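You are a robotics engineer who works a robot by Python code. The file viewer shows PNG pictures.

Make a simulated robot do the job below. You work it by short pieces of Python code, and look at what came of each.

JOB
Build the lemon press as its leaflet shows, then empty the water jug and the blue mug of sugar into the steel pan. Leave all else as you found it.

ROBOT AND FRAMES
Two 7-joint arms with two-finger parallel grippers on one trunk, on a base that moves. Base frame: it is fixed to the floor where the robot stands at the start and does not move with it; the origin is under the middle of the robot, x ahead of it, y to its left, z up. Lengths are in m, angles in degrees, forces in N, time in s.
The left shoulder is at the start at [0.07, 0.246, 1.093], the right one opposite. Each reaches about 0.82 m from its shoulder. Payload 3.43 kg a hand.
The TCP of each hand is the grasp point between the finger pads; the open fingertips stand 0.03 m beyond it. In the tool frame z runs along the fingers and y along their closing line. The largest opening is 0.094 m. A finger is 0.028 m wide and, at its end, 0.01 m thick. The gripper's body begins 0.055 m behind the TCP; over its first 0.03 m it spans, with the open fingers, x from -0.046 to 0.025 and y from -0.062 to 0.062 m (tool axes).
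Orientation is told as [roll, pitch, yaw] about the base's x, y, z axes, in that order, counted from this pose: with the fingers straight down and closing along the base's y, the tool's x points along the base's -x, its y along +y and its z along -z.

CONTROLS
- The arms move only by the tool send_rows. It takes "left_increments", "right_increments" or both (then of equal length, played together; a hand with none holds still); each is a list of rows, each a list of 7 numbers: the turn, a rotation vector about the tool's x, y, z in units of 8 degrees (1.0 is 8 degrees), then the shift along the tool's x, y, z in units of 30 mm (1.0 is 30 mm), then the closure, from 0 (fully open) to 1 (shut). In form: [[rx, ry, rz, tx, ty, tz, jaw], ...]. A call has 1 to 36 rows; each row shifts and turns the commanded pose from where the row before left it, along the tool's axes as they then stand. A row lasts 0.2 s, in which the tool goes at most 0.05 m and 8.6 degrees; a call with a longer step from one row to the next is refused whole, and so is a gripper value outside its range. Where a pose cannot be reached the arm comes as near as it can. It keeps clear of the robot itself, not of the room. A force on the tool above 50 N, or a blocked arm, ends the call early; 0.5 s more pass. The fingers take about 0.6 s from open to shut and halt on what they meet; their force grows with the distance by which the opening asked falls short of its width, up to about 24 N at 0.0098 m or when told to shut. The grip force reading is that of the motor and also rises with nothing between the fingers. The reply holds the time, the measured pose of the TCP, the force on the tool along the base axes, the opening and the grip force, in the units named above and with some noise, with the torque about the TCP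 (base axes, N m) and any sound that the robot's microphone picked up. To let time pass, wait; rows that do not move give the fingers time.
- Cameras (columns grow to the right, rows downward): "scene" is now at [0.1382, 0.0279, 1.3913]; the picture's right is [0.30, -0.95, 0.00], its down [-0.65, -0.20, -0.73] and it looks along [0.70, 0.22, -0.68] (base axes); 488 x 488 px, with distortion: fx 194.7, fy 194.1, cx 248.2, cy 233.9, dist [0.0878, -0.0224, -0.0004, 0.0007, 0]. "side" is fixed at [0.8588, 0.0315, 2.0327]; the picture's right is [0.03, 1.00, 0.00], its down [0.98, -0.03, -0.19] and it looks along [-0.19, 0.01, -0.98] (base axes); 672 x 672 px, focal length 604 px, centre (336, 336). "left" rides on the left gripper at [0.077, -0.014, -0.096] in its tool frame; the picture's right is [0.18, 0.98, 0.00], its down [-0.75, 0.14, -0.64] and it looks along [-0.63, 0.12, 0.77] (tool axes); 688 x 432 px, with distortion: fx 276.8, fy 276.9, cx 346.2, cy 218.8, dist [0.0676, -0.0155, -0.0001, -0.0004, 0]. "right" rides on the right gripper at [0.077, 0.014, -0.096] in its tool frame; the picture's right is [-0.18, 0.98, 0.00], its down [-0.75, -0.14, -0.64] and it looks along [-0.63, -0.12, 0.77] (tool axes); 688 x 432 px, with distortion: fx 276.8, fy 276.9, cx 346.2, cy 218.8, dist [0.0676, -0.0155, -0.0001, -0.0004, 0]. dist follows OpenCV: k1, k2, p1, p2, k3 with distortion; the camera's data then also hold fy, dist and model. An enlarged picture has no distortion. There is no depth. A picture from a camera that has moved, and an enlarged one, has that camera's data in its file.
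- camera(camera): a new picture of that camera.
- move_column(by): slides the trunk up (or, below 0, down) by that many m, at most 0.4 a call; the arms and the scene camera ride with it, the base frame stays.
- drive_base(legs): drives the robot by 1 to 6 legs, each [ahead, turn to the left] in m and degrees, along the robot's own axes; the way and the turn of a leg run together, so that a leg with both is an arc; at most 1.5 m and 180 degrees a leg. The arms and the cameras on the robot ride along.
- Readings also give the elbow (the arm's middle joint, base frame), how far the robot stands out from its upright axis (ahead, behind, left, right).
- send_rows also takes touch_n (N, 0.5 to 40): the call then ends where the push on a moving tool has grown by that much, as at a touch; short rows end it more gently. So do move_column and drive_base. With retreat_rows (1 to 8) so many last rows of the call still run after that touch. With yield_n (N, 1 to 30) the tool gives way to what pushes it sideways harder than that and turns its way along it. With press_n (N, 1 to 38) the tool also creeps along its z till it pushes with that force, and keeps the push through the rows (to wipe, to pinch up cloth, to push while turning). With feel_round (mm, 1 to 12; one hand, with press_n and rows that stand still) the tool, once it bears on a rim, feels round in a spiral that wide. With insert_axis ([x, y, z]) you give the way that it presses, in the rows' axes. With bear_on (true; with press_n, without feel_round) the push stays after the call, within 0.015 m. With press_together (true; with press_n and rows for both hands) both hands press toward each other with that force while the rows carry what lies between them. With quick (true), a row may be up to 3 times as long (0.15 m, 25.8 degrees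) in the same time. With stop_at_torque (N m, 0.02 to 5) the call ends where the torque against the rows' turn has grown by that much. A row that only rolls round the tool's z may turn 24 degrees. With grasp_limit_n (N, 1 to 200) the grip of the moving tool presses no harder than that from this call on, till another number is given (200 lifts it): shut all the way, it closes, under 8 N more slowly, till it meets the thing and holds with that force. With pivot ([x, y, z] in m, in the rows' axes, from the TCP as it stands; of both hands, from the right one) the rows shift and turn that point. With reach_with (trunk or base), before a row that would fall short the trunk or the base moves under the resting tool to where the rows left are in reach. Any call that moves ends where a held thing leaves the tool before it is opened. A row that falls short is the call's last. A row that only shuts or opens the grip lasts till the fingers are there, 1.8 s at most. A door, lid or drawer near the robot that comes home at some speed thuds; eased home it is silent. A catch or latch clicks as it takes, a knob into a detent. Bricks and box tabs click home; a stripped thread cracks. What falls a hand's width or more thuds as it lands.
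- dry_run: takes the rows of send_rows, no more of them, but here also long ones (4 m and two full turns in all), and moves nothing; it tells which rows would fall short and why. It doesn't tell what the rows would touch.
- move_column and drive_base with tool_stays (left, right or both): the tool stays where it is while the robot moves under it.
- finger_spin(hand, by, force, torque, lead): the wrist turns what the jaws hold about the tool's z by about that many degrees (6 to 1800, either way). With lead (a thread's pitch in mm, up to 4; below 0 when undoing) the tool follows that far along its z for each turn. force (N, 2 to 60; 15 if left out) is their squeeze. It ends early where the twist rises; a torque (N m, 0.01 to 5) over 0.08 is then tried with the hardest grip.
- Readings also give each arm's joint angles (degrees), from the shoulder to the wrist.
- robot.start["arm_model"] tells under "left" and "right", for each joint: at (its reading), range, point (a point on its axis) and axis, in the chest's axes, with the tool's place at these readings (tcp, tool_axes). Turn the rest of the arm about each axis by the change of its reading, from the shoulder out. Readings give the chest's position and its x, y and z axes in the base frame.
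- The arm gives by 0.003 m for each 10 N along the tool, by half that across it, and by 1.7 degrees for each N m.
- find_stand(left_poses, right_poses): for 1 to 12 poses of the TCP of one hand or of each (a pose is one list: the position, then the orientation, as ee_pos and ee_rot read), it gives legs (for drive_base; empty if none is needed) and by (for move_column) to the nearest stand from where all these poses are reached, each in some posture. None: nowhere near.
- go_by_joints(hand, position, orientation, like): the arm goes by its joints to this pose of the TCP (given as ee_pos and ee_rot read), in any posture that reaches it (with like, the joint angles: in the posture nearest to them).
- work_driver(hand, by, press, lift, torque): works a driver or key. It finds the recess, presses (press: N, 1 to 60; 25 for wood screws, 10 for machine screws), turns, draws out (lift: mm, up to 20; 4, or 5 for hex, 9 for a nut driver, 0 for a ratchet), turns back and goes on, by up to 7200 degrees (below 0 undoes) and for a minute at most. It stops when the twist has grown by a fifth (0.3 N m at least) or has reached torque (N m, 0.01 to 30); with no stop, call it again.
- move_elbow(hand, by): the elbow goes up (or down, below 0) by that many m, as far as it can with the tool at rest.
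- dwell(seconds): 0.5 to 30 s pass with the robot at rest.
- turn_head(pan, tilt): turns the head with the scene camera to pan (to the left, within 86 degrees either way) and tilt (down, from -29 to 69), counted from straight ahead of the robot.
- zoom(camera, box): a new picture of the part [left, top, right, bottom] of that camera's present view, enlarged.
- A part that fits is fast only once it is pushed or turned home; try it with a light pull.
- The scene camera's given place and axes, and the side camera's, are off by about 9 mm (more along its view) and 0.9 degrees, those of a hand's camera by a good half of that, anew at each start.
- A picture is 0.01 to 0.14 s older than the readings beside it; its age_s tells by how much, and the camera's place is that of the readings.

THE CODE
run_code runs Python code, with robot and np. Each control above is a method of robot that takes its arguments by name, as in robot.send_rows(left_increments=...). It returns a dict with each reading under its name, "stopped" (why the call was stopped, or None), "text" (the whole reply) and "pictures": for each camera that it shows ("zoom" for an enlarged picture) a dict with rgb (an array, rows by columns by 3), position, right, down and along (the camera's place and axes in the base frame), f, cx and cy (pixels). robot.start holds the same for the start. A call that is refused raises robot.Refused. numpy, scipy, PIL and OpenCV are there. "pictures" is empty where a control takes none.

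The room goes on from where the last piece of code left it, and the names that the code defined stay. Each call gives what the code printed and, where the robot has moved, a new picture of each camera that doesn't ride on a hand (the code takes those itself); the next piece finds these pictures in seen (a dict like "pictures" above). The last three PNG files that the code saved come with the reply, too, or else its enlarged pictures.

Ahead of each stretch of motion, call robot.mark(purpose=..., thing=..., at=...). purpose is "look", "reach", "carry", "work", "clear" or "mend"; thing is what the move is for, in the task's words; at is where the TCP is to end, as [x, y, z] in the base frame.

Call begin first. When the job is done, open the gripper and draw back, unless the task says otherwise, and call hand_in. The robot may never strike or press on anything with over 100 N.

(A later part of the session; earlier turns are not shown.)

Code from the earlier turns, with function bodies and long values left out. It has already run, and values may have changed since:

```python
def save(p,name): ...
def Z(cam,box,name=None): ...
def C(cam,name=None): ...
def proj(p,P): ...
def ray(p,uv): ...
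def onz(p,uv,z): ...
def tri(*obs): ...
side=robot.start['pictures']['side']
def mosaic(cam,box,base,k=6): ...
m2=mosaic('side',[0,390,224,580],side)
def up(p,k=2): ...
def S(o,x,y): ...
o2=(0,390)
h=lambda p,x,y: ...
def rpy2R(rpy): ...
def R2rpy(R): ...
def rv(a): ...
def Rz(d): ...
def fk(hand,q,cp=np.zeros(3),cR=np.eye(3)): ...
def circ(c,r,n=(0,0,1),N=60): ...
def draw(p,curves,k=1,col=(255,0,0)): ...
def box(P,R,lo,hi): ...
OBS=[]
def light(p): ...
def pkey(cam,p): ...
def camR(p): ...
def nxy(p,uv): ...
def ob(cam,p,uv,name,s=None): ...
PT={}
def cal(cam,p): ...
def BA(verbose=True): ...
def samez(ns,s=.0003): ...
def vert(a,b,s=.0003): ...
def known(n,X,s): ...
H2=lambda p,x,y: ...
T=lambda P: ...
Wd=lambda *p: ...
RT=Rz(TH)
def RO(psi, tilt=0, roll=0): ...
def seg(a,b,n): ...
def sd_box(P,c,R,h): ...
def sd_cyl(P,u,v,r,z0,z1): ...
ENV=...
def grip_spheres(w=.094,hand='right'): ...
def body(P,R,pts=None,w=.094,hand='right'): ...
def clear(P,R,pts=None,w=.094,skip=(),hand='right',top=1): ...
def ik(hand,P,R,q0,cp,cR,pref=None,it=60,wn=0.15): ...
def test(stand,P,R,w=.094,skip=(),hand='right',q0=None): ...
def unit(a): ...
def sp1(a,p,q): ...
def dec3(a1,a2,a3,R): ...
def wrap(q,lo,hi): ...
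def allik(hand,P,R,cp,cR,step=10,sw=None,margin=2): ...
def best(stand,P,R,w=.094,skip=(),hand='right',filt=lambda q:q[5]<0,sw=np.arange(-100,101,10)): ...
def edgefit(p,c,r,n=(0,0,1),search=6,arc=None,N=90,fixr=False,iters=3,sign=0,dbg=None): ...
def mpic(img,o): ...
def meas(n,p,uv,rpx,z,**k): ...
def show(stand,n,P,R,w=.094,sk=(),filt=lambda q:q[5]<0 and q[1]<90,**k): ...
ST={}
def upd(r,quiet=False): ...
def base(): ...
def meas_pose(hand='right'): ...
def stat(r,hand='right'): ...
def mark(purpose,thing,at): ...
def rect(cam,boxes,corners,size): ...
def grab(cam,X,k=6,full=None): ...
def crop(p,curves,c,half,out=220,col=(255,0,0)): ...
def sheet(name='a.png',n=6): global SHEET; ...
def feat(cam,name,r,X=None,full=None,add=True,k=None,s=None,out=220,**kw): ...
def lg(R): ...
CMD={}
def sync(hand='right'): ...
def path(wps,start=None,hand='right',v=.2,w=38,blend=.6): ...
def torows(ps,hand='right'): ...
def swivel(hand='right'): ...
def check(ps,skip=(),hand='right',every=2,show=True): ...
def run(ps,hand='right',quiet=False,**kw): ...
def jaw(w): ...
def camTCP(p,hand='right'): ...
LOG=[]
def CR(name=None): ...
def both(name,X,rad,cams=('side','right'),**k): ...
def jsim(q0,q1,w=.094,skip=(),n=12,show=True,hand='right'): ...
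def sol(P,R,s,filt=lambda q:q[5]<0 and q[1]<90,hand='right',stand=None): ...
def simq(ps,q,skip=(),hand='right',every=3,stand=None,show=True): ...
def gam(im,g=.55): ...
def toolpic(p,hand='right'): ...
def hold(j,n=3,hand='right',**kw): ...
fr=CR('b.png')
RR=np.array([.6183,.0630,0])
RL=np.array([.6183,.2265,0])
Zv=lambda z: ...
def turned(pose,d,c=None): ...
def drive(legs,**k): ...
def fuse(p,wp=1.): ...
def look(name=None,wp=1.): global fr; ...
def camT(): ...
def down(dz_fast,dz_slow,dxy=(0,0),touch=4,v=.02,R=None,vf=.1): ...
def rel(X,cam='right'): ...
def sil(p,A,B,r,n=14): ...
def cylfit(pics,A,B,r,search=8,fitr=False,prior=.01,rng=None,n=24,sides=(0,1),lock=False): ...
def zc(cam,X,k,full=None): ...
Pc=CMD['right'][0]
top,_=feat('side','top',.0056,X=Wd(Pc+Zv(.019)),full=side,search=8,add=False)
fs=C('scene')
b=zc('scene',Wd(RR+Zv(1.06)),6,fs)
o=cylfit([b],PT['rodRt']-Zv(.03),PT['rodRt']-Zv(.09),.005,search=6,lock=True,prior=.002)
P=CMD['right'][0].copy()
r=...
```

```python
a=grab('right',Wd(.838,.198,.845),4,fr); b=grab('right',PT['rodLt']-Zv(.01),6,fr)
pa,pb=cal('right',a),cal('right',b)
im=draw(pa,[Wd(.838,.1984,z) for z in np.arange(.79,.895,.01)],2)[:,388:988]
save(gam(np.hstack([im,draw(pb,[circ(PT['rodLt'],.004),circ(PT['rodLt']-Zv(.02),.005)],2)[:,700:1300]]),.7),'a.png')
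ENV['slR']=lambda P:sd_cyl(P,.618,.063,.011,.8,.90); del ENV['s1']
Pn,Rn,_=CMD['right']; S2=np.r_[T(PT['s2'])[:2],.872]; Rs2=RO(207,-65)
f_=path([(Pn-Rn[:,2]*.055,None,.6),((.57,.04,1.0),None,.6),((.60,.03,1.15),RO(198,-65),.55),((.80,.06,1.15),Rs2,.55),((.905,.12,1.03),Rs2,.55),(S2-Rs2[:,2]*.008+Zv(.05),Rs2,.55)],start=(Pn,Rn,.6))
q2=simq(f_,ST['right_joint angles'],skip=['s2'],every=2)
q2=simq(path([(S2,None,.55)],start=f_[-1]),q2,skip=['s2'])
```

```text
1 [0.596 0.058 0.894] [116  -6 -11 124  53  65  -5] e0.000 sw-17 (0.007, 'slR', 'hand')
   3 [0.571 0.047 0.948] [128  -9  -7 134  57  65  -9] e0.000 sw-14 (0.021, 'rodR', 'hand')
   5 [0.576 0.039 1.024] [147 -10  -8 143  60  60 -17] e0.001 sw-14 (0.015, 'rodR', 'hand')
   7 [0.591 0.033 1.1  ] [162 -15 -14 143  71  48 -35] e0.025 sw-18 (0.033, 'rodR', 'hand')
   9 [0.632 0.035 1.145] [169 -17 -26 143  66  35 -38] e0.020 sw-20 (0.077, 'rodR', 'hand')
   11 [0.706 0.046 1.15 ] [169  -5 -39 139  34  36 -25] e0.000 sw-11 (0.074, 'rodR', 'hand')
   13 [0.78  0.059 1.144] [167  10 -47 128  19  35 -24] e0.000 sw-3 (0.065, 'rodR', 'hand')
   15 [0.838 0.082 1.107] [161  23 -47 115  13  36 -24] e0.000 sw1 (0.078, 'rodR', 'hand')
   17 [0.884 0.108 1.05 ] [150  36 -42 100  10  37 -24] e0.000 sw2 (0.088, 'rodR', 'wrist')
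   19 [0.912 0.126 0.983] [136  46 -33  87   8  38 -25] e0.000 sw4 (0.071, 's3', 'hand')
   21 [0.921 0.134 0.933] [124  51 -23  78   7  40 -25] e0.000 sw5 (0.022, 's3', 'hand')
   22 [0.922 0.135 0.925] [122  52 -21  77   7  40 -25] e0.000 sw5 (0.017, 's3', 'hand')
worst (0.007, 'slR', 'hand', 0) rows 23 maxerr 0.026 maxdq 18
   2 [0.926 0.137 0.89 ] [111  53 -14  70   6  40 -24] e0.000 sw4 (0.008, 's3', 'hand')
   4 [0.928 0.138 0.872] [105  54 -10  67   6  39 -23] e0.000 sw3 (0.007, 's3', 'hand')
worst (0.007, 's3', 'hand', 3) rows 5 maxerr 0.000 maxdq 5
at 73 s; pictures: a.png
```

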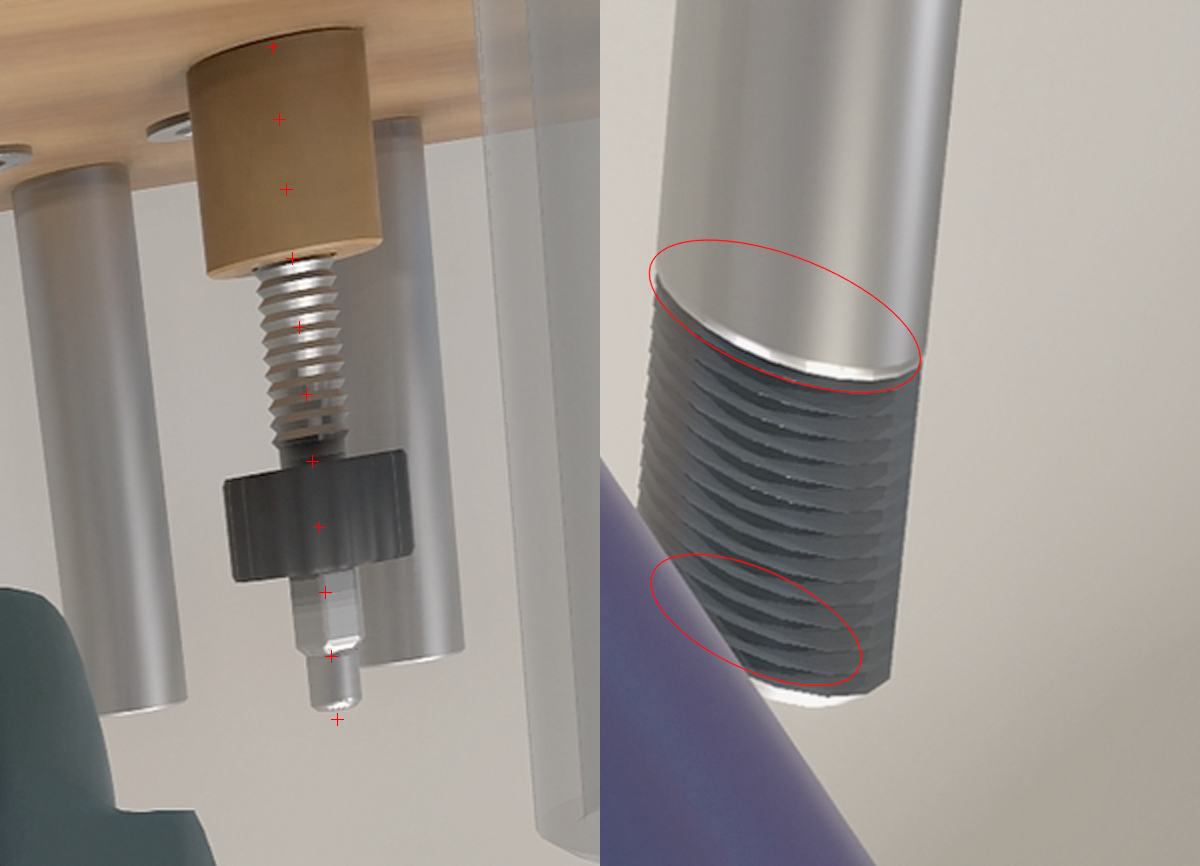

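```python
f_=path([(np.r_[Pn[:2],1.13],None,.5),((.80,.07,1.15),Rs2,.55),((.905,.12,1.03),Rs2,.55),(S2-Rs2[:,2]*.008+Zv(.05),Rs2,.55)],start=(Pn,Rn,.5))
q2=simq(f_,ST['right_joint angles'],skip=['s2'],show=False)
mark('clear','first steel sleeve',(.618,.063,1.13)); hold(.5,1,quiet=True)
mark('reach','second steel sleeve',S2)
t=robot.dry_run(right_increments=torows(f_))['text']; print(t)
if 'every row' in t:
    run(f_); look('b.png')
    Pcam,_=camTCP(fr); Pc=CMD['right'][0]
    o=cylfit([zc('right',PT['s2']-Zv(.02),4,fr)],PT['s2']-Zv(.003),PT['s2']-Zv(.035),.01091,search=10,lock=True); print(T(o[0])-Pcam+Pc,o[3:],T(PT['s2']))
```

```text
worst (0.011, 'slR', 'hand', 0) rows 21 maxerr 0.000 maxdq 12
every row is in reach
t 78.4 stop: None | P [0.9224 0.1334 0.927 ] zax [ 0.812  0.408 -0.418] psi 206.6 F [ 0.7 -0.2  0.4] w 0.0431 g 0.0 q [118  45 -26  77   7  38 -14] base [ 0.135 -0.309  1.204] 90.2
    {"right joints allow a turn about the tool's z of": [250.0, -360.0]}
    err mm [ 0.6 -1.3  1.6] deg 0.47 swivel -6
cam-cmd [-0.9 -2.   1.7] [ 0.13 -0.2  -0.34] meas-cmd [ 0.6 -1.3  1.6] [ 0.17 -0.25 -0.36]
[0.9295 0.139  0.887 ] (0.2438287432488232, 53) [0.9283 0.1379 0.8906]
at 78 s; pictures: scene, side, b.png
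```

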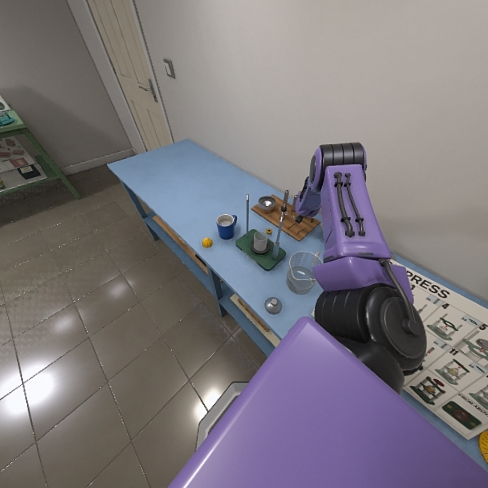

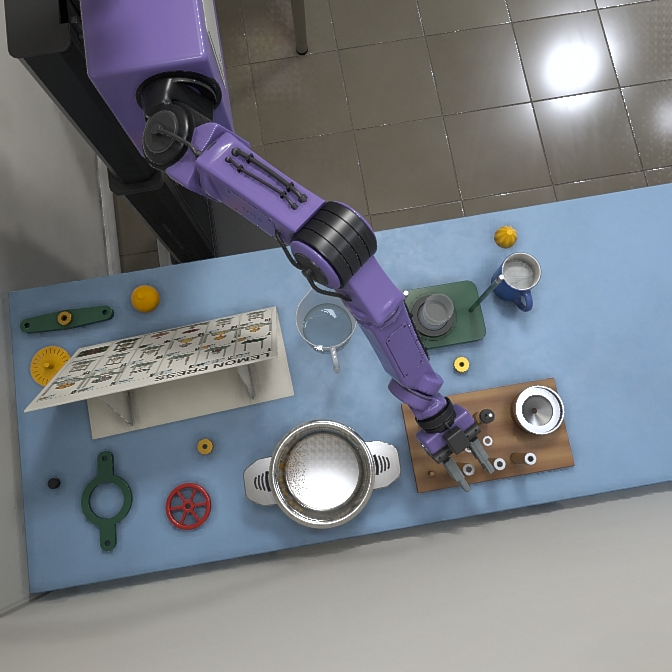

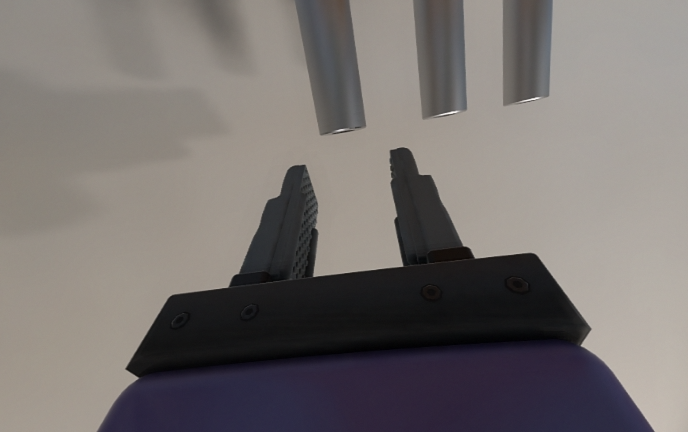

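```python
hz=unit(Rs2[:,2]*[1,1,0]); G=np.array([.929,.1385,.872])+.003*hz
run(path([(G,Rs2,.55)],v=.08,blend=.4),quiet=True)
hold(1,1); look()
Pg,Rg,_=CMD['right']; off=Rg.T@(T(PT['s2'])-Pg); print('top in tool',off)
Rr_=Rz(-8)@Rg
mark('carry','second steel sleeve',RL+Zv(.882))
tgt=np.r_[T(PT['rodLt'])[:2]-(Rr_@off)[:2],1.134]
e=path([(Pg+Zv(.13),None,1),((.82,.16,1.15),Rz(-1)@Rg,1),((.68,.21,1.16),Rz(-6)@Rg,1),(tgt,Rr_,1)],v=.17)
q2=simq(e,ST['right_joint angles'],skip=['s2'],show=False)
q2=simq(path([(tgt-Zv(.253),None,1)],start=e[-1]),q2,skip=['s2','rodL'],every=4)
t=robot.dry_run(right_increments=torows(e))['text']; print(t)
def sleeve_meas(zb):
    Pc=CMD['right'][0]; Pcam,_=camTCP(fr)
    pics=[zc('right',Wd(Pc-Zv(z)),4,fr) for z in (.03,.065)]
    o=cylfit(pics,Wd(Pcam+Rc_off-Zv(.015)),Wd(Pcam+Rc_off-Zv(.075)),.01091,search=10); A_,B_=T(o[0])-Pcam+Pc,T(o[1])-Pcam+Pc; print('hand',A_,B_,o[3:],'tilt',np.degrees((A_-B_)[:2]/.06))
    top,_=feat('side','top',.0056,X=Wd(Pc+Rc_off+Zv(zb)),full=side,search=8,add=False); return A_,B_,T(top)
if 'every row' in t and ST['right_width']>.02:
    run(e); look(); Rc_off=(Rr_@off)*[1,1,0]
    o=sleeve_meas((Rr_@off)[2]); sheet('a.png'); print(T(PT['rodLt']))
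```

```text
t 80.9 stop: None | P [0.9328 0.1396 0.8726] zax [ 0.807  0.412 -0.424] psi 207.1 F [0.3 0.4 1.2] w 0.026 g 23.8 q [102  48 -16  65   8  36 -12] base [ 0.134 -0.309  1.204] 90.2
    {'left_mean force': [-0.05, 0.27, 0.15], 'right_mean force': [0.25, 0.02, 0.16], "right joints allow a turn about the tool's z of": [240.0, -360.0]}
    err mm [ 1.2 -0.2  0.6] deg 0.15 swivel -8
cam-cmd [-1.3  0.3  0.7] [-0.11  0.06  0.17] meas-cmd [ 1.2 -0.2  0.6] [-0.12  0.05  0.07]
top in tool [-0.0148 -0.0002 -0.0112]
worst (0.028, 's3', 'hand', 0) rows 19 maxerr 0.000 maxdq 34
   3 [0.622 0.228 1.044] [127 -22 -29 106  96  30 -43] e0.000 sw-37 (0.101, 'rodR', 'hand')
   7 [0.622 0.228 0.906] [104 -20 -32  93  89  34 -25] e0.000 sw-41 (0.04, 'glass', 'hand')
   9 [0.622 0.228 0.881] [100 -19 -32  90  89  35 -24] e0.000 sw-41 (0.02, 'glass', 'hand')
worst (0.02, 'glass', 'hand', 9) rows 10 maxerr 0.000 maxdq 8
every row is in reach
t 85.7 stop: None | P [0.6216 0.2295 1.1325] zax [ 0.858  0.293 -0.421] psi 199.0 F [-0.  -0.1 -0.4] w 0.026 g 23.9 q [146 -10 -19 108  88  44 -61] base [ 0.134 -0.309  1.204] 90.2
    {"right joints allow a turn about the tool's z of": [300.0, -110.0]}
    err mm [ 0.1  1.1 -1.5] deg 0.30 swivel -19
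cam-cmd [-2.5  0.5 -0.8] [-0.17 -0.14  0.1 ] meas-cmd [ 0.1  1.1 -1.5] [-0.18 -0.24 -0.06]
hand [0.6184 0.228  1.1182] [0.6189 0.2278 1.0582] (0.24764645974666946, 59) tilt [-0.5151  0.2061]
side top [0.6181 0.2273 1.1514] d [ 1.  -0.1] D 11.2 e 0.18
[0.6179 0.2269 1.0454]
at 86 s; pictures: scene, side, a.png
```

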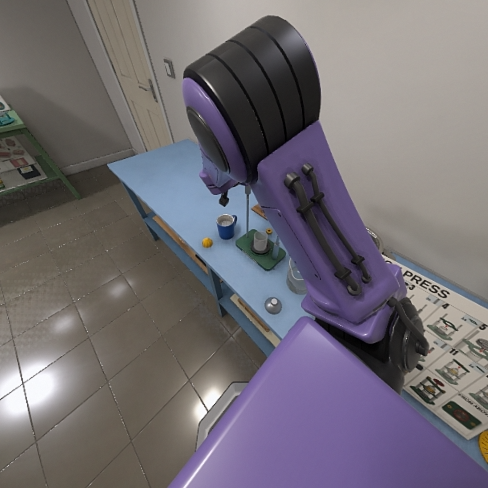

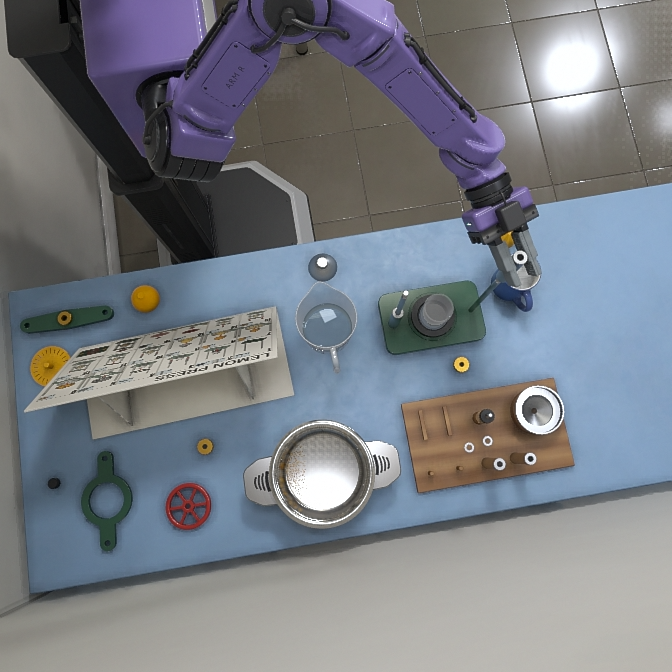

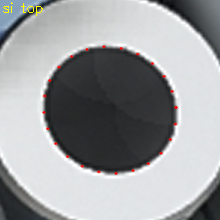

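```python
P=CMD['right'][0]+[-.0004,-.0003,0]; R=CMD['right'][1]
r=run([(P-Zv(.002),R,1)]+path([(P-Zv(.024),None,1)],start=(P-Zv(.002),R,1),v=.022,blend=0),touch_n=6)
if not r['stopped']:
    r=run(path([(np.r_[P[:2],.99],None,1)],v=.07,blend=.4))
    if np.linalg.norm(r['right_force'])<6:
        r=run(path([(np.r_[P[:2],.891],None,1)],v=.07,blend=.4))
        if np.linalg.norm(r['right_force'])<8: r=down(0,.016,touch=5)
look('b.png')
D=np.array([(R_.T@(P_-Pm))*1000 for P_,R_,Pm,Rm_,_,_ in LOG]); print(D.mean(0),D.std(0)); D=np.array([((P_-Pm))*1000 for P_,R_,Pm,Rm_,_,_ in LOG]); print(D.mean(0),D.std(0))
```

```text
t 87.4 stop: None | P [0.6205 0.2293 1.1093] zax [ 0.858  0.294 -0.421] psi 199.0 F [ 0.8 -0.4 -0.6] w 0.026 g 24.1 q [143 -10 -19 107  86  44 -56] base [ 0.134 -0.309  1.204] 90.2
    {"right joints allow a turn about the tool's z of": [300.0, -110.0]}
    err mm [0.2 0.6 0.1] deg 0.13 swivel -20
t 90.1 stop: None | P [0.6212 0.229  0.9899] zax [ 0.859  0.294 -0.419] psi 199.0 F [-0.5 -1.4  0.3] w 0.026 g 23.9 q [124 -10 -20 102  76  45 -36] base [ 0.134 -0.309  1.204] 90.2
    {"right joints allow a turn about the tool's z of": [280.0, -130.0]}
    err mm [ 0.8  0.3 -0.1] deg 0.21 swivel -23
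t 92.4 stop: None | P [0.6221 0.2287 0.8913] zax [ 0.858  0.293 -0.421] psi 199.0 F [ 0.6 -0.3 -0.3] w 0.026 g 23.9 q [107  -8 -20  92  73  48 -28] base [ 0.134 -0.309  1.204] 90.2
    {"right joints allow a turn about the tool's z of": [270.0, -140.0]}
    err mm [1.8 0.1 0.3] deg 0.15 swivel -25
t 93.8 stop: stopped in row 4 (right hand): the force on the tool changed by as much as was asked; the commanded pose now lies on the row's line, as far along as the tool got | P [0.6218 0.2291 0.8823] zax [ 0.858  0.294 -0.421] psi 199.0 F [1.3 0.3 0.6] w 0.026 g 24.1 q [106  -8 -20  90  72  48 -28] base [ 0.134 -0.309  1.204] 90.2
    {"right joints allow a turn about the tool's z of": [260.0, -140.0], 'stopped in row 4 (right hand)': "the force on the tool changed by as much as was asked; the commanded pose now lies on the row's line, as far along as the tool got"}
    err mm [1.4 0.5 7.3] deg 0.13 swivel -24
    resynced
cam-cmd [-1.6 -1.4  1. ] [-0.07  0.07  0.16] meas-cmd [0. 0. 0.] [0. 0. 0.]
[ 0.7811  0.0525 -1.1718] [0.6852 0.8016 0.9886]
[-1.5299 -0.383   0.2987] [0.8203 0.8067 0.4184]
at 94 s; pictures: scene, side, b.png
```

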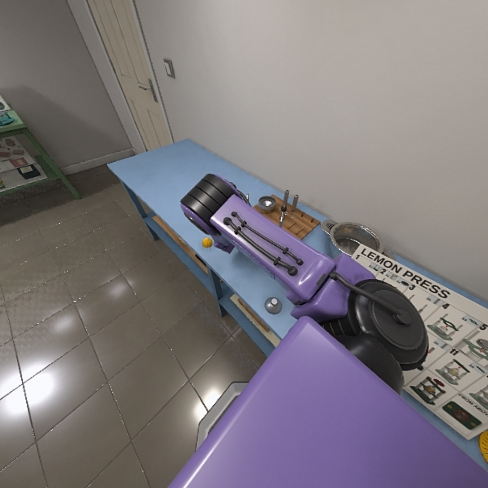

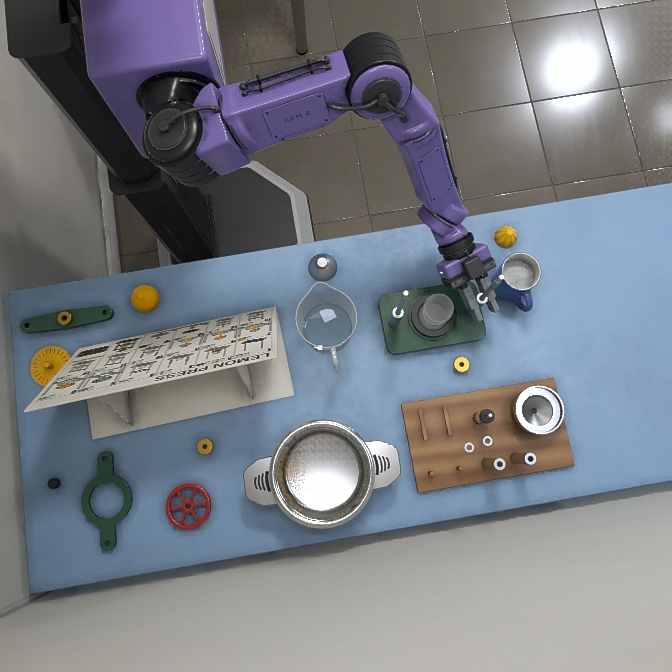

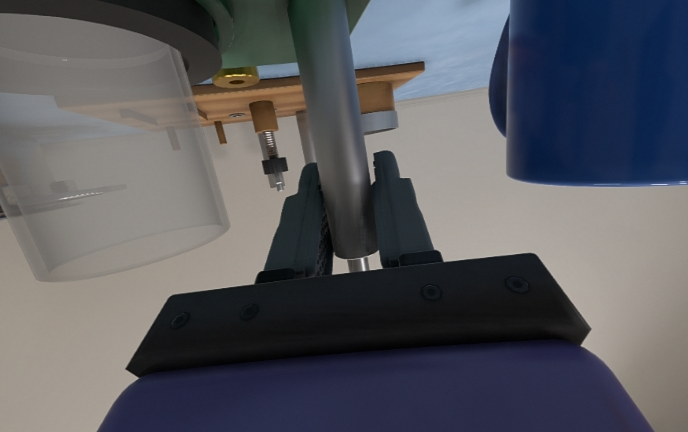

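```python
BIAS=np.array([-.0015,-.0004,.0003])
def meas_pose(hand='right'): return T(ST[hand+'_ee_pos'])+(BIAS if hand=='right' else 0),RT.T@rpy2R(ST[hand+'_ee_rot'])
a=grab('right',Wd(.8434,.28,.83),2.6,fr); pa=cal('right',a)
save(gam(draw(pa,[circ(Wd(.8434,.3046,z),.0465,N=90) for z in (.82,.84)]+[circ(Wd(.726,.186,.795),.015)],2),.7),'a.png')
ENV['slL']=lambda P:sd_cyl(P,.618,.227,.011,.8,.90); del ENV['s2']
Pn,Rn,_=CMD['right']
hA,hB=T(PT['hA']),T(PT['hB']); cR_=(hA+hB)/2; ax=unit(hA-hB); psiR=np.degrees(np.arctan2(ax[1],ax[0])); print(hA,hB,T(PT['ringI']),psiR,np.linalg.norm(hA-hB))
Rg=RO(psiR); Gr=cR_+Rg[:,1]*.041; Gr[2]=.811
up_=path([(np.r_[Pn[:2],1.135],None,.5)],start=(Pn,Rn,.5)); q2=simq(up_,ST['right_joint angles'],show=False)
for phi in (45,):
    stand=(.134,-.309,phi,1.204); p0=turned(up_[-1],phi-90.2); print(p0[0])
    for via in [((.86,-.42,1.10),RO(170,-25)),((.86,-.42,1.10),RO(185,-25))]:
        d=path([(via[0],via[1],.55),((.876,-.51,.98),Rg,.6),(Gr+Zv(.05),Rg,.6)],start=p0); q3=simq(d,q2,stand=stand,every=2)
```

```text
[ 0.7918 -0.5592  0.7881] [ 0.9556 -0.5698  0.7876] [ 0.8737 -0.5648  0.787 ] 176.3239408941854 0.16416227697078087
worst (0.012, 'slL', 'hand', 0) rows 10 maxerr 0.000 maxdq 6
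[ 0.8591 -0.2756  1.135 ]
   1 [ 0.859 -0.293  1.131] [150  -6 -20 110  88  40 -64] e0.000 sw-15 (0.059, 'leaf', 'hand')
   3 [ 0.859 -0.337  1.12 ] [158   7 -23 112  94  34 -82] e0.000 sw-2 (0.07, 'leaf', 'hand')
   5 [ 0.86  -0.385  1.108] [ 169   24  -26  110  104   38 -114] e0.000 sw16 (0.087, 'leaf', 'hand')
   7 [ 0.863 -0.433  1.078] [ 169   31  -33  102  129   41 -150] e0.000 sw18 (0.09, 'leaf', 'hand')
   9 [ 0.87  -0.479  1.022] [ 166   45  -34   90  129   54 -170] e0.000 sw26 (0.075, 'leaf', 'hand')
   11 [ 0.875 -0.51   0.955] [ 169   75  -26   79   88   78 -171] e0.081 sw52 (0.063, 'leaf', 'hand')
   13 [ 0.876 -0.521  0.887] [ 160   79  -16   74   93   69 -171] e0.008 sw55 (0.042, 'strut', 'hand')
   15 [ 0.876 -0.524  0.861] [ 144   78   -6   71   99   64 -171] e0.012 sw49 (0.037, 'strut', 'hand')
worst (0.037, 'strut', 'hand', 15) rows 16 maxerr 0.081 maxdq 24
   1 [ 0.859 -0.29   1.131] [150  -6 -20 110  87  40 -63] e0.000 sw-15 (0.058, 'leaf', 'hand')
   3 [ 0.859 -0.328  1.122] [158   4 -23 114  88  29 -76] e0.000 sw-5 (0.064, 'leaf', 'hand')
   5 [ 0.86  -0.369  1.112] [ 168   20  -27  113  100   29 -110] e0.000 sw12 (0.078, 'leaf', 'hand')
   7 [ 0.861 -0.412  1.097] [ 169   24  -35  107  141   29 -162] e0.000 sw12 (0.09, 'leaf', 'hand')
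   9 [ 0.866 -0.456  1.052] [ 169   39  -35   96  132   46 -171] e0.005 sw23 (0.081, 'leaf', 'hand')
   11 [ 0.874 -0.497  0.989] [ 169   59  -29   84  111   64 -171] e0.009 sw40 (0.067, 'leaf', 'hand')
   13 [ 0.876 -0.517  0.918] [ 169   74  -25   78   96   70 -171] e0.010 sw52 (0.059, 'strut', 'hand')
   15 [ 0.876 -0.523  0.868] [ 153   87   -3   71   81   74 -171] e0.010 sw65 (0.038, 'strut', 'hand')
   16 [ 0.876 -0.524  0.861] [ 144   78   -6   71   99   64 -171] e0.012 sw49 (0.037, 'strut', 'hand')
worst (0.037, 'strut', 'hand', 16) rows 17 maxerr 0.097 maxdq 28
at 94 s; pictures: a.png
```

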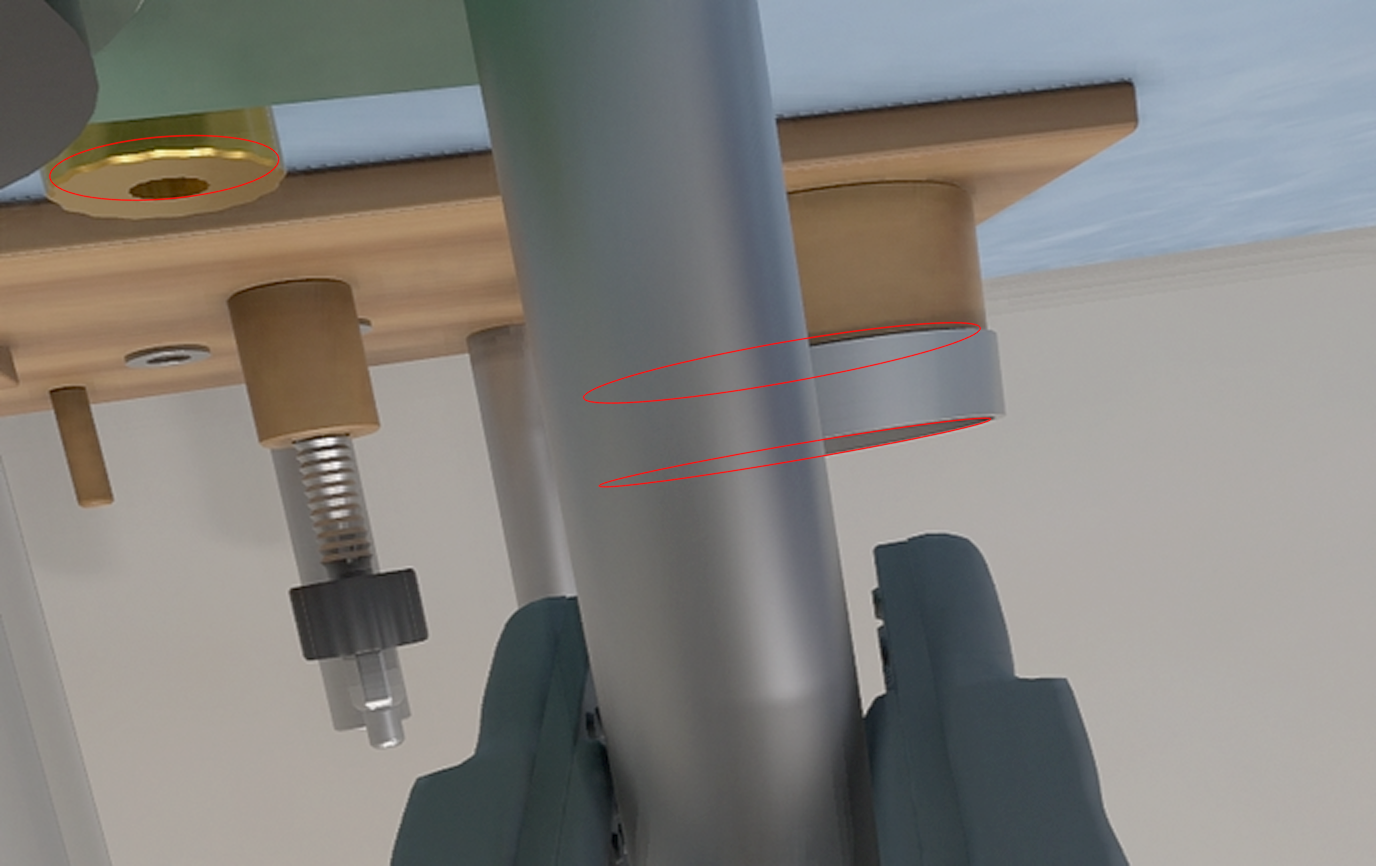

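```python
def jpath(q0,q1,j0,j1,n,hand='right',stand=None,P0=None,P1=None):
    cp,cR,_=base()
    if stand is not None: cp,cR=np.array([stand[0],stand[1],stand[3]]),Rz(stand[2])
    out=[]
    for a in np.linspace(0,1,n+1)[1:]:
        P,R,_,_=fk(hand,np.array(q0)*(1-a)+np.array(q1)*a,cp,cR); out.append((P,R,j0*(1-a)+j1*a))
    return out
ENV['funnel']=lambda P:sd_cyl(P,.843,.307,.048,.78,.84)
hov=(np.array([Gr[0],Gr[1],1.11]),Rg,.6); pre=turned(hov,45.2); print(pre[0])
for via in [((.68,.2,1.15),RO(225,-55)),((.70,.18,1.15),RO(222,-50)),((.72,.16,1.15),RO(215,-50))]:
    d=path([(np.r_[Pn[:2],1.125],None,.5),(via[0],via[1],.55),pre],start=(Pn,Rn,.5)); q3=simq(d,ST['right_joint angles'],every=2,show=False); print(q3.round())
    print(robot.dry_run(right_increments=torows(d))['text'])
    simq(path([(Gr,None,.6)],start=hov),q3,stand=(.134,-.309,45,1.204),every=20)
```

```text
[0.8093 0.0661 1.11  ]
worst (0.012, 'slL', 'hand', 0) rows 20 maxerr 0.000 maxdq 20
[136.  20. -63.  74.  57. -84.   1.]
every row is in reach
   10 [ 0.876 -0.524  0.811] [ 99  36 -38  63  61 -54 -14] e0.000 sw-35 (0.037, 'strut', 'hand')
worst (0.037, 'strut', 'hand', 7) rows 11 maxerr 0.000 maxdq 6
worst (0.012, 'slL', 'hand', 0) rows 20 maxerr 0.066 maxdq 36
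[ 169.   47.  -27.   81.  114.   77. -171.]
right hand would fall short: row 16, 17, 18, 19 (row 16: joint 1, 7 at its end (1 is at the shoulder); short by 0.018 m and 5.0 degrees; another posture of the arm reaches the last pose; with reach_with the robot looks for a place from which the rows are in reach)
   10 [ 0.876 -0.524  0.811] [  90   83   51   66   90   64 -171] e0.008 sw57 (0.009, 'leaf', 'fore')
worst (0.009, 'leaf', 'fore', 10) rows 11 maxerr 0.100 maxdq 29
worst (0.012, 'slL', 'hand', 0) rows 19 maxerr 0.066 maxdq 33
[ 169.   47.  -27.   81.  114.   77. -171.]
right hand would fall short: row 15, 16, 17, 18 (row 15: joint 1, 7 at its end (1 is at the shoulder); short by 0.007 m and 2.0 degrees; another posture of the arm reaches the last pose; with reach_with the robot looks for a place from which the rows are in reach)
   10 [ 0.876 -0.524  0.811] [  90   83   51   66   90   64 -171] e0.008 sw57 (0.009, 'leaf', 'fore')
worst (0.009, 'leaf', 'fore', 10) rows 11 maxerr 0.100 maxdq 29
at 94 s; pictures: scene, side
```

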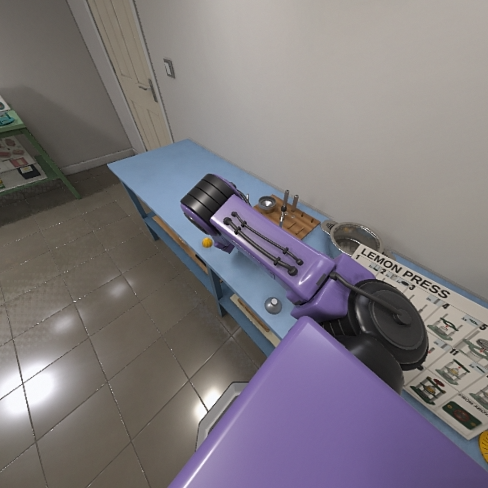

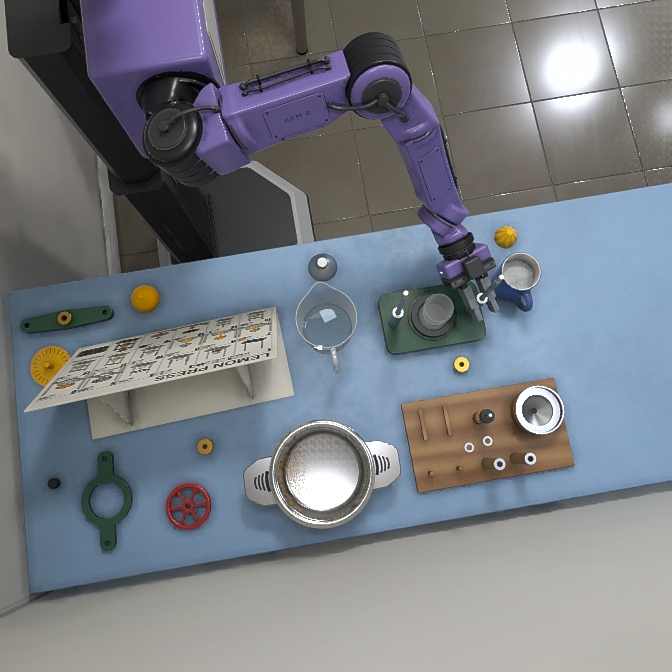

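```python
def go(ps,skip=(),minc=.0,dry=True,**k):
    cp,cR,_=base(); q=simq(ps,ST['right_joint angles'],skip=skip,show=False)
    if dry:
        t=robot.dry_run(right_increments=torows(ps[:36]))['text']
        if 'every row' not in t: raise RuntimeError(t)
    r=run(ps,**k)
    if r['stopped'] and 'touch_n' not in k: raise RuntimeError(r['stopped'])
    return r
mark('clear','second steel sleeve',(.62,.228,1.125)); hold(.5,1,quiet=True)
mark('reach','green ring carrier',Gr)
d=path([(np.r_[Pn[:2],1.125],None,.5),((.675,.205,1.15),RO(228,-56),.55),pre],start=(Pn,Rn,.5))
go(d)
assert ST['right_joint angles'][5]<0
drive([[0,-45.2]])
go(path([(Gr+Zv(.065),Rg,.6)]))
look('b.png');
```

```text
worst (0.012, 'slL', 'hand', 0) rows 21 maxerr 0.000 maxdq 17
t 99.1 stop: None | P [0.8086 0.0642 1.1095] zax [-0.003  0.004 -1.   ] psi 221.3 F [ 0.6  0.3 -0.1] w 0.0385 g 0.0 q [140  22 -60  74  49 -82   3] base [ 0.135 -0.309  1.204] 90.2
    {"right joints allow a turn about the tool's z of": [170.0, -200.0]}
    err mm [-0.7 -1.9 -0.5] deg 0.35 swivel -24
t 101.8 stop: None | P [ 0.8717 -0.5308  1.1095] zax [ 0.     0.003 -1.   ] psi 175.5 F [ 1.1 -0.1  0.3] w 0.0385 g 0.1 q [140  22 -60  74  49 -82   3] base [ 0.134 -0.309  1.204] 44.2
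worst (0.039, 'strut', 'hand', 8) rows 9 maxerr 0.000 maxdq 5
t 104.1 stop: None | P [ 0.8782 -0.5241  0.8755] zax [-0.003  0.005 -1.   ] psi 176.0 F [-0.2 -0.4 -0.2] w 0.0385 g 0.1 q [114  36 -40  70  49 -55  -9] base [ 0.134 -0.31   1.205] 44.2
    {"right joints allow a turn about the tool's z of": [190.0, -220.0]}
    err mm [ 1.9 -0.5 -0.5] deg 0.45 swivel -25
cam-cmd [ 0.9 -0.7  0.4] [ 0.15  0.21 -0.14] meas-cmd [ 1.9 -0.5 -0.5] [ 0.31  0.18 -0.27]
at 104 s; pictures: scene, side, b.png
```

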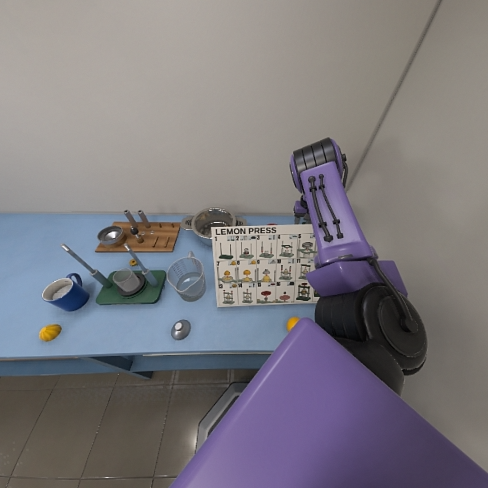

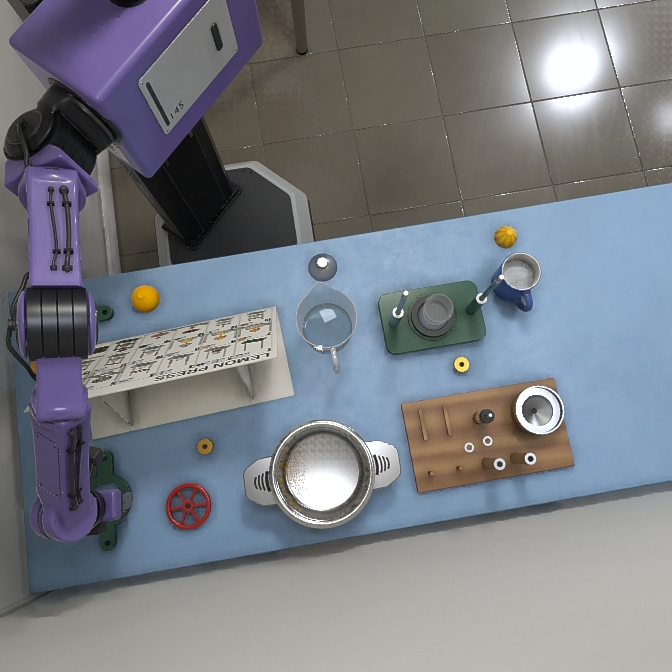

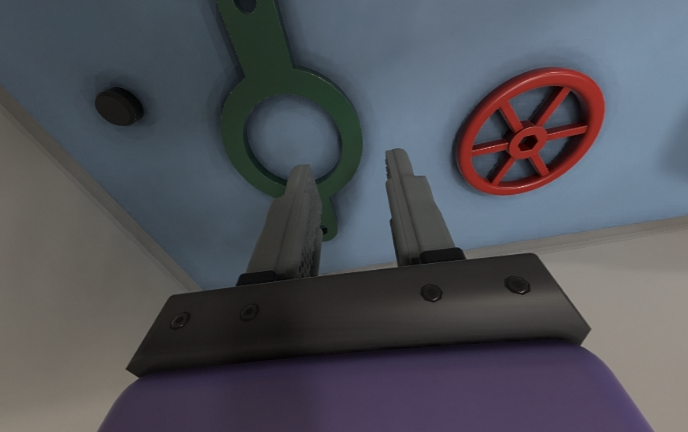

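```python
fs=C('scene')
feat('right','ringI',.035,full=fr,search=10,arc=[(20,320)],out=260);feat('right','hub',.0117,full=fr,search=12,out=260)
PT['capnut']=Wd(.8235,-.6615,.799)
feat('right','capnut',.0095,full=fr,search=14,add=False,out=260);feat('side','capnut',.0095,X=onz(mpic(m2,o2),(312,561),.799),full=side,search=3,add=False,out=260)
feat('scene','rodRt',.004,full=fs,search=5,out=260);feat('scene','rodLt',.004,full=fs,search=5,out=260)
feat('side','rodRt',.004,full=side,search=3,out=260);feat('side','rodLt',.004,full=side,search=3,out=260)
PT['funnel']=Wd(.843,.307,.84);feat('side','funnel',.0465,full=side,search=4,out=260,arc=[(-20,200)]);feat('scene','funnel',.0465,full=fs,search=4,out=260,k=6,add=False)
sheet('a.png',5); BA()
a=grab('right',PT['capnut'],6,fr);b=grab('right',Wd(.85,-.55,.785),3,fr); save(gam(np.hstack([a['rgb'][:,150:550],b['rgb']]),.5),'b.png')
for n in ['ringI','hA','hB','hub','rodRt','rodLt','funnel']: print(n,T(PT[n]))
```

```text
right ringI [ 0.8744 -0.5662  0.787 ] d [ 0.8 -1.4] D 71.1 e 0.58
right hub [ 0.9129 -0.4055  0.7902] d [ 1. -1.] D 23.8 e 0.48
right capnut [ 0.8225 -0.6611  0.799 ] d [-1.   0.4] D 18.1 e 0.32
side capnut [ 0.8232 -0.6631  0.799 ] d [-0.  -0.1] D 19.5 e 0.88
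scene rodRt [0.6186 0.0637 1.0454] d [0.6 0.5] D 8.0 e 0.05
scene rodLt [0.6173 0.2258 1.0454] d [-0.6 -1.1] D 10.2 e 0.61
side rodRt [0.618  0.0633 1.0454] d [0.1 0.1] D 8.0 e 0.23
side rodLt [0.6178 0.2271 1.0454] d [-0.1  0.2] D 7.9 e 0.25
side funnel [0.843  0.3057 0.84  ] d [-0.  -1.3] D 93.4 e 0.55
scene funnel [0.8426 0.3073 0.84  ] d [-0.4  0.3] D 88.4 e 0.24
cost 33.6 n 111 bad []
side [-0.43 -0.3   0.59] [-7.1  0.6  6.1]
scene [-0.41  0.21 -0.62] [ 0.4 -1.9  9.3]
left [-0.  0. -0.] [-0.  0. -0.]
right [ 0.48 -0.23 -0.21] [-1.3  1.9 -5.2]
ringI [ 0.8737 -0.5653  0.7877]
hA [ 0.7918 -0.5597  0.7885]
hB [ 0.9557 -0.5703  0.7879]
hub [ 0.9122 -0.4051  0.7903]
rodRt [0.618  0.0631 1.0456]
rodLt [0.6179 0.2269 1.0455]
funnel [0.8432 0.3062 0.8383]
at 104 s; pictures: a.png, b.png
```

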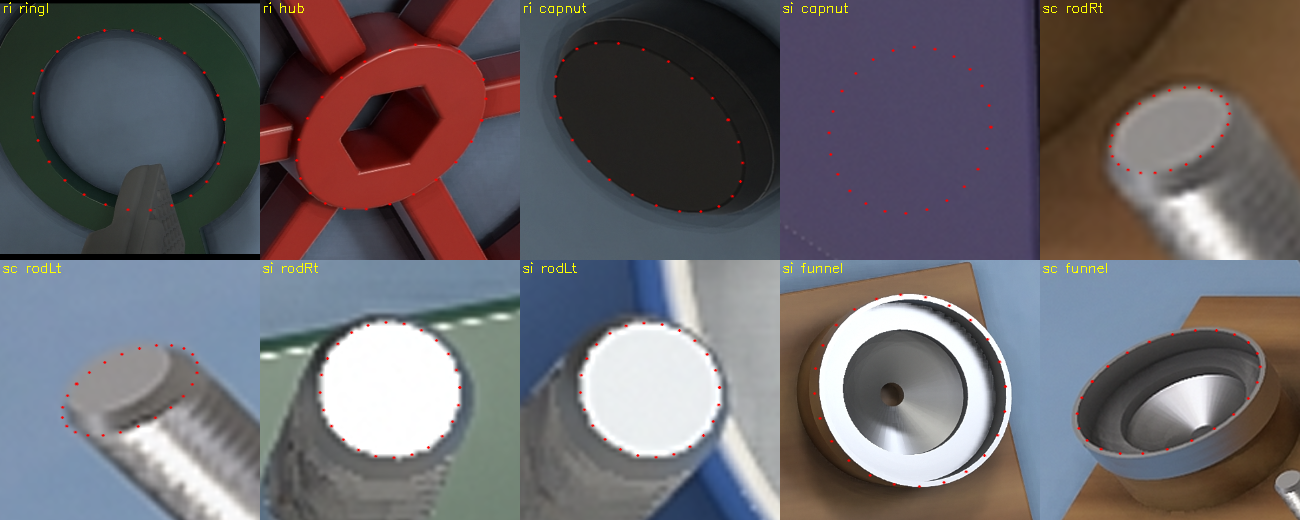

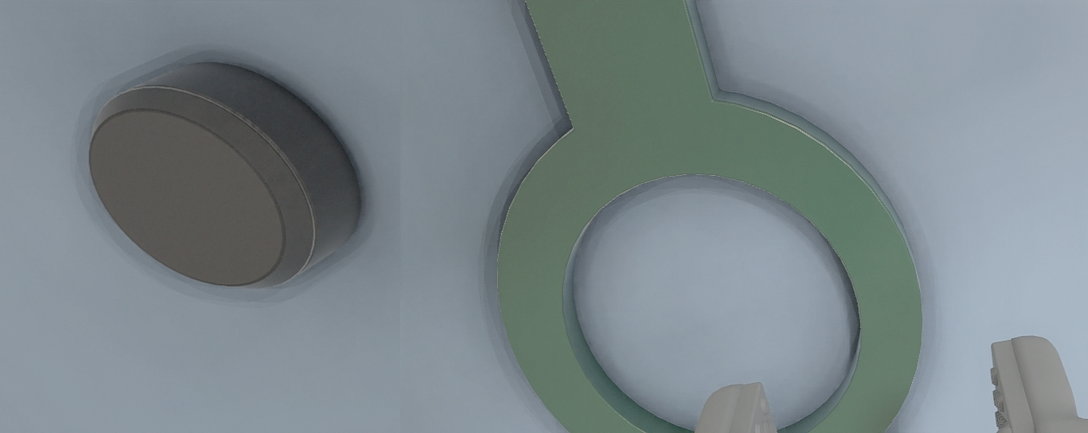

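```python
def drop(cam,name,last=1):
    idx=[i for i,o in enumerate(OBS) if o[0]==cam and o[5]==name][-last:]
    for i in idx[::-1]: del OBS[i]
drop('scene','rodLt');drop('side','funnel')
cR_=T(PT['ringI']); Gr=cR_+Rg[:,1]*.0408; Gr[2]=.8105
run(path([(Gr+Zv(.007),Rg,.65)],v=.1,blend=.4),quiet=True)
r=run(path([(Gr,Rg,.65)],v=.02,blend=0),touch_n=3)
hold(1,1); look('b.png');
```

```text
t 107.2 stop: None | P [ 0.8762 -0.5249  0.8116] zax [ 0.001 -0.005 -1.   ] psi 176.6 F [ 0.3 -0.6 -0.1] w 0.0334 g 0.1 q [101  39 -33  62  51 -52 -11] base [ 0.135 -0.309  1.207] 44.2
    {"right joints allow a turn about the tool's z of": [190.0, -200.0]}
    err mm [-0.1 -0.3  1.1] deg 0.45 swivel -27
t 107.8 stop: None | P [ 0.8745 -0.5249  0.8118] zax [ 0.001 -0.005 -1.   ] psi 176.6 F [ 0.4 -0.2  0.8] w 0.0172 g 23.8 q [101  39 -33  62  51 -52 -11] base [ 0.135 -0.309  1.207] 44.2
    {'left_mean force': [0.44, 0.13, 0.58], 'right_mean force': [-0.08, -0.04, 0.16], "right joints allow a turn about the tool's z of": [190.0, -200.0]}
    err mm [-1.8 -0.4  1.3] deg 0.45 swivel -27
cam-cmd [-0.4 -0.9 -0.6] [-0.16 -0.08  0.26] meas-cmd [-1.8 -0.4  1.3] [-0.31 -0.08  0.33]
at 108 s; pictures: scene, side, b.png
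```

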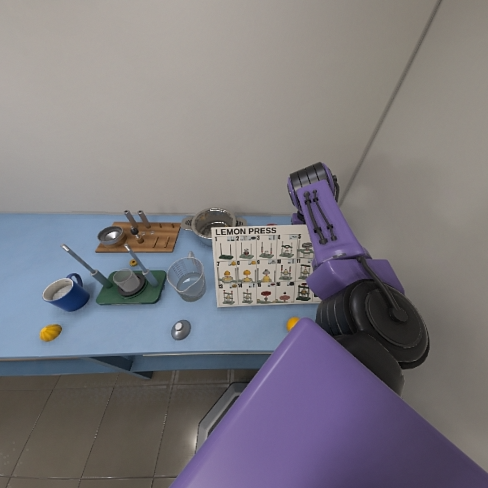

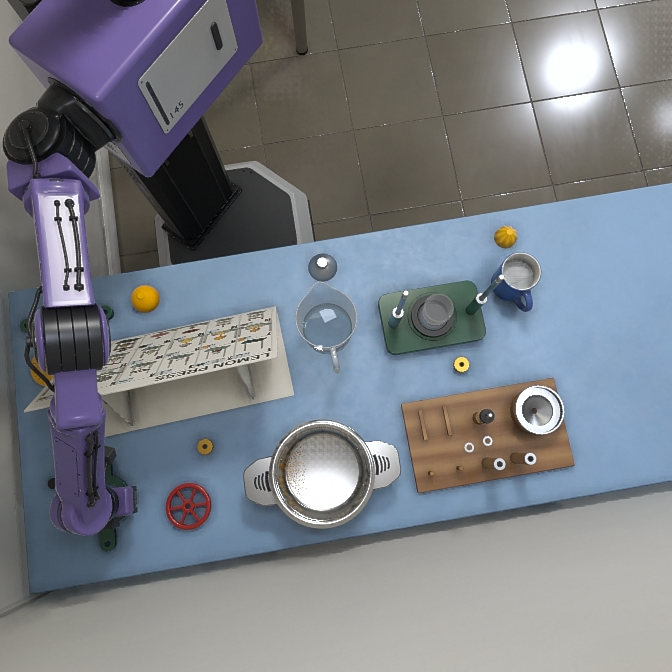

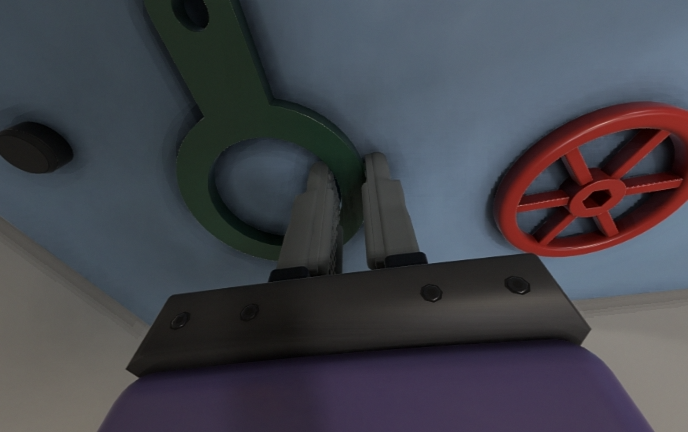

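```python
def inhand(name,rad,Xt,**k):
    "fit a circle of the held part; Xt in the tool frame; returns tool-frame centre and radius"
    P,R=camTCP(fr); c,rr=feat('right',name,rad,X=Wd(P+R@np.array(Xt)),full=fr,add=False,**k); return R.T@(T(c)-P),rr
ref=[inhand('ring',.035,(0,-.0408,.023),search=6,arc=[(100,230),(300,350)]),inhand('ringO',.0494,(0,-.0408,.023),search=6,arc=[(215,320)],fixr=True)]
print(ref); fr_ref=fr
mark('carry','green ring carrier',(.577,.145,.93))
Pg,Rg_,_=CMD['right']
fin=(np.array([.577,.145,1.12]),RO(270),1); pre=turned(fin,-46)
go(path([(Pg+Zv(.05),None,1,.1),(Pg+[0,.01,.26],None,1),((.85,-.45,1.125),RO(195),1),pre],v=.17))
assert ST['right_width']>.015
drive([[0,46]])
run(path([((.577,.145,1.09),RO(270),1)],v=.08))
look('b.png')
now=[inhand('ring',.035,(0,-.0408,.023),search=6,arc=[(190,320),(30,80)]),inhand('ringO',.0494,(0,-.0408,.023),search=6,arc=[(305,410)],fixr=True)]; print(now); sheet('a.png')
```

```text
right ring [ 0.8744 -0.567   0.787 ] d [ 0.9 -0.8] D 71.0 e 0.33
right ringO [ 0.8744 -0.5678  0.787 ] d [ 0.9 -1.5] D 98.8 e 0.20
[(array([-0.001 , -0.0415,  0.023 ]), np.float64(0.035510406097225694)), (array([-0.001 , -0.0422,  0.023 ]), 0.0494)]
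worst (0.036, 'strut', 'hand', 3) rows 20 maxerr 0.000 maxdq 5
t 112.3 stop: None | P [ 0.7678 -0.3116  1.1206] zax [-0.001 -0.001 -1.   ] psi 223.8 F [ 0.1 -0.5 -0.8] w 0.0171 g 24.2 q [152  -5 -38 101  43 -72 -24] base [ 0.136 -0.308  1.205] 44.2
    {"right joints allow a turn about the tool's z of": [150.0, -190.0]}
    err mm [-0.7 -0.2  0.6] deg 0.18 swivel -21
t 115.2 stop: None | P [0.5745 0.1464 1.1202] zax [ 0.     0.003 -1.   ] psi 269.9 F [-0.6 -0.1 -0.9] w 0.0171 g 23.6 q [152  -5 -38 101  43 -71 -24] base [ 0.135 -0.308  1.205] 90.5
t 117.1 stop: None | P [0.5778 0.1458 1.0901] zax [ 0.     0.003 -1.   ] psi 269.9 F [-0.7 -0.3 -1.3] w 0.0171 g 24.0 q [150  -3 -37 103  42 -66 -27] base [ 0.136 -0.308  1.205] 90.5
    {"right joints allow a turn about the tool's z of": [210.0, -220.0]}
    err mm [0.8 0.8 0.1] deg 0.21 swivel -20
cam-cmd [-0.1  3.  -1.3] [ 0.19 -0.05  0.14] meas-cmd [0.8 0.8 0.1] [ 0.2  -0.   -0.05]
right ring [0.6185 0.1491 1.0657] d [0.7 1. ] D 71.1 e 0.27
right ringO [0.6193 0.1491 1.0657] d [1.6 1. ] D 98.8 e 0.51
[(array([-0.001 , -0.0416,  0.023 ]), np.float64(0.03555644900752814)), (array([-0.001 , -0.0424,  0.023 ]), 0.0494)]
at 117 s; pictures: scene, side, b.png, a.png
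```

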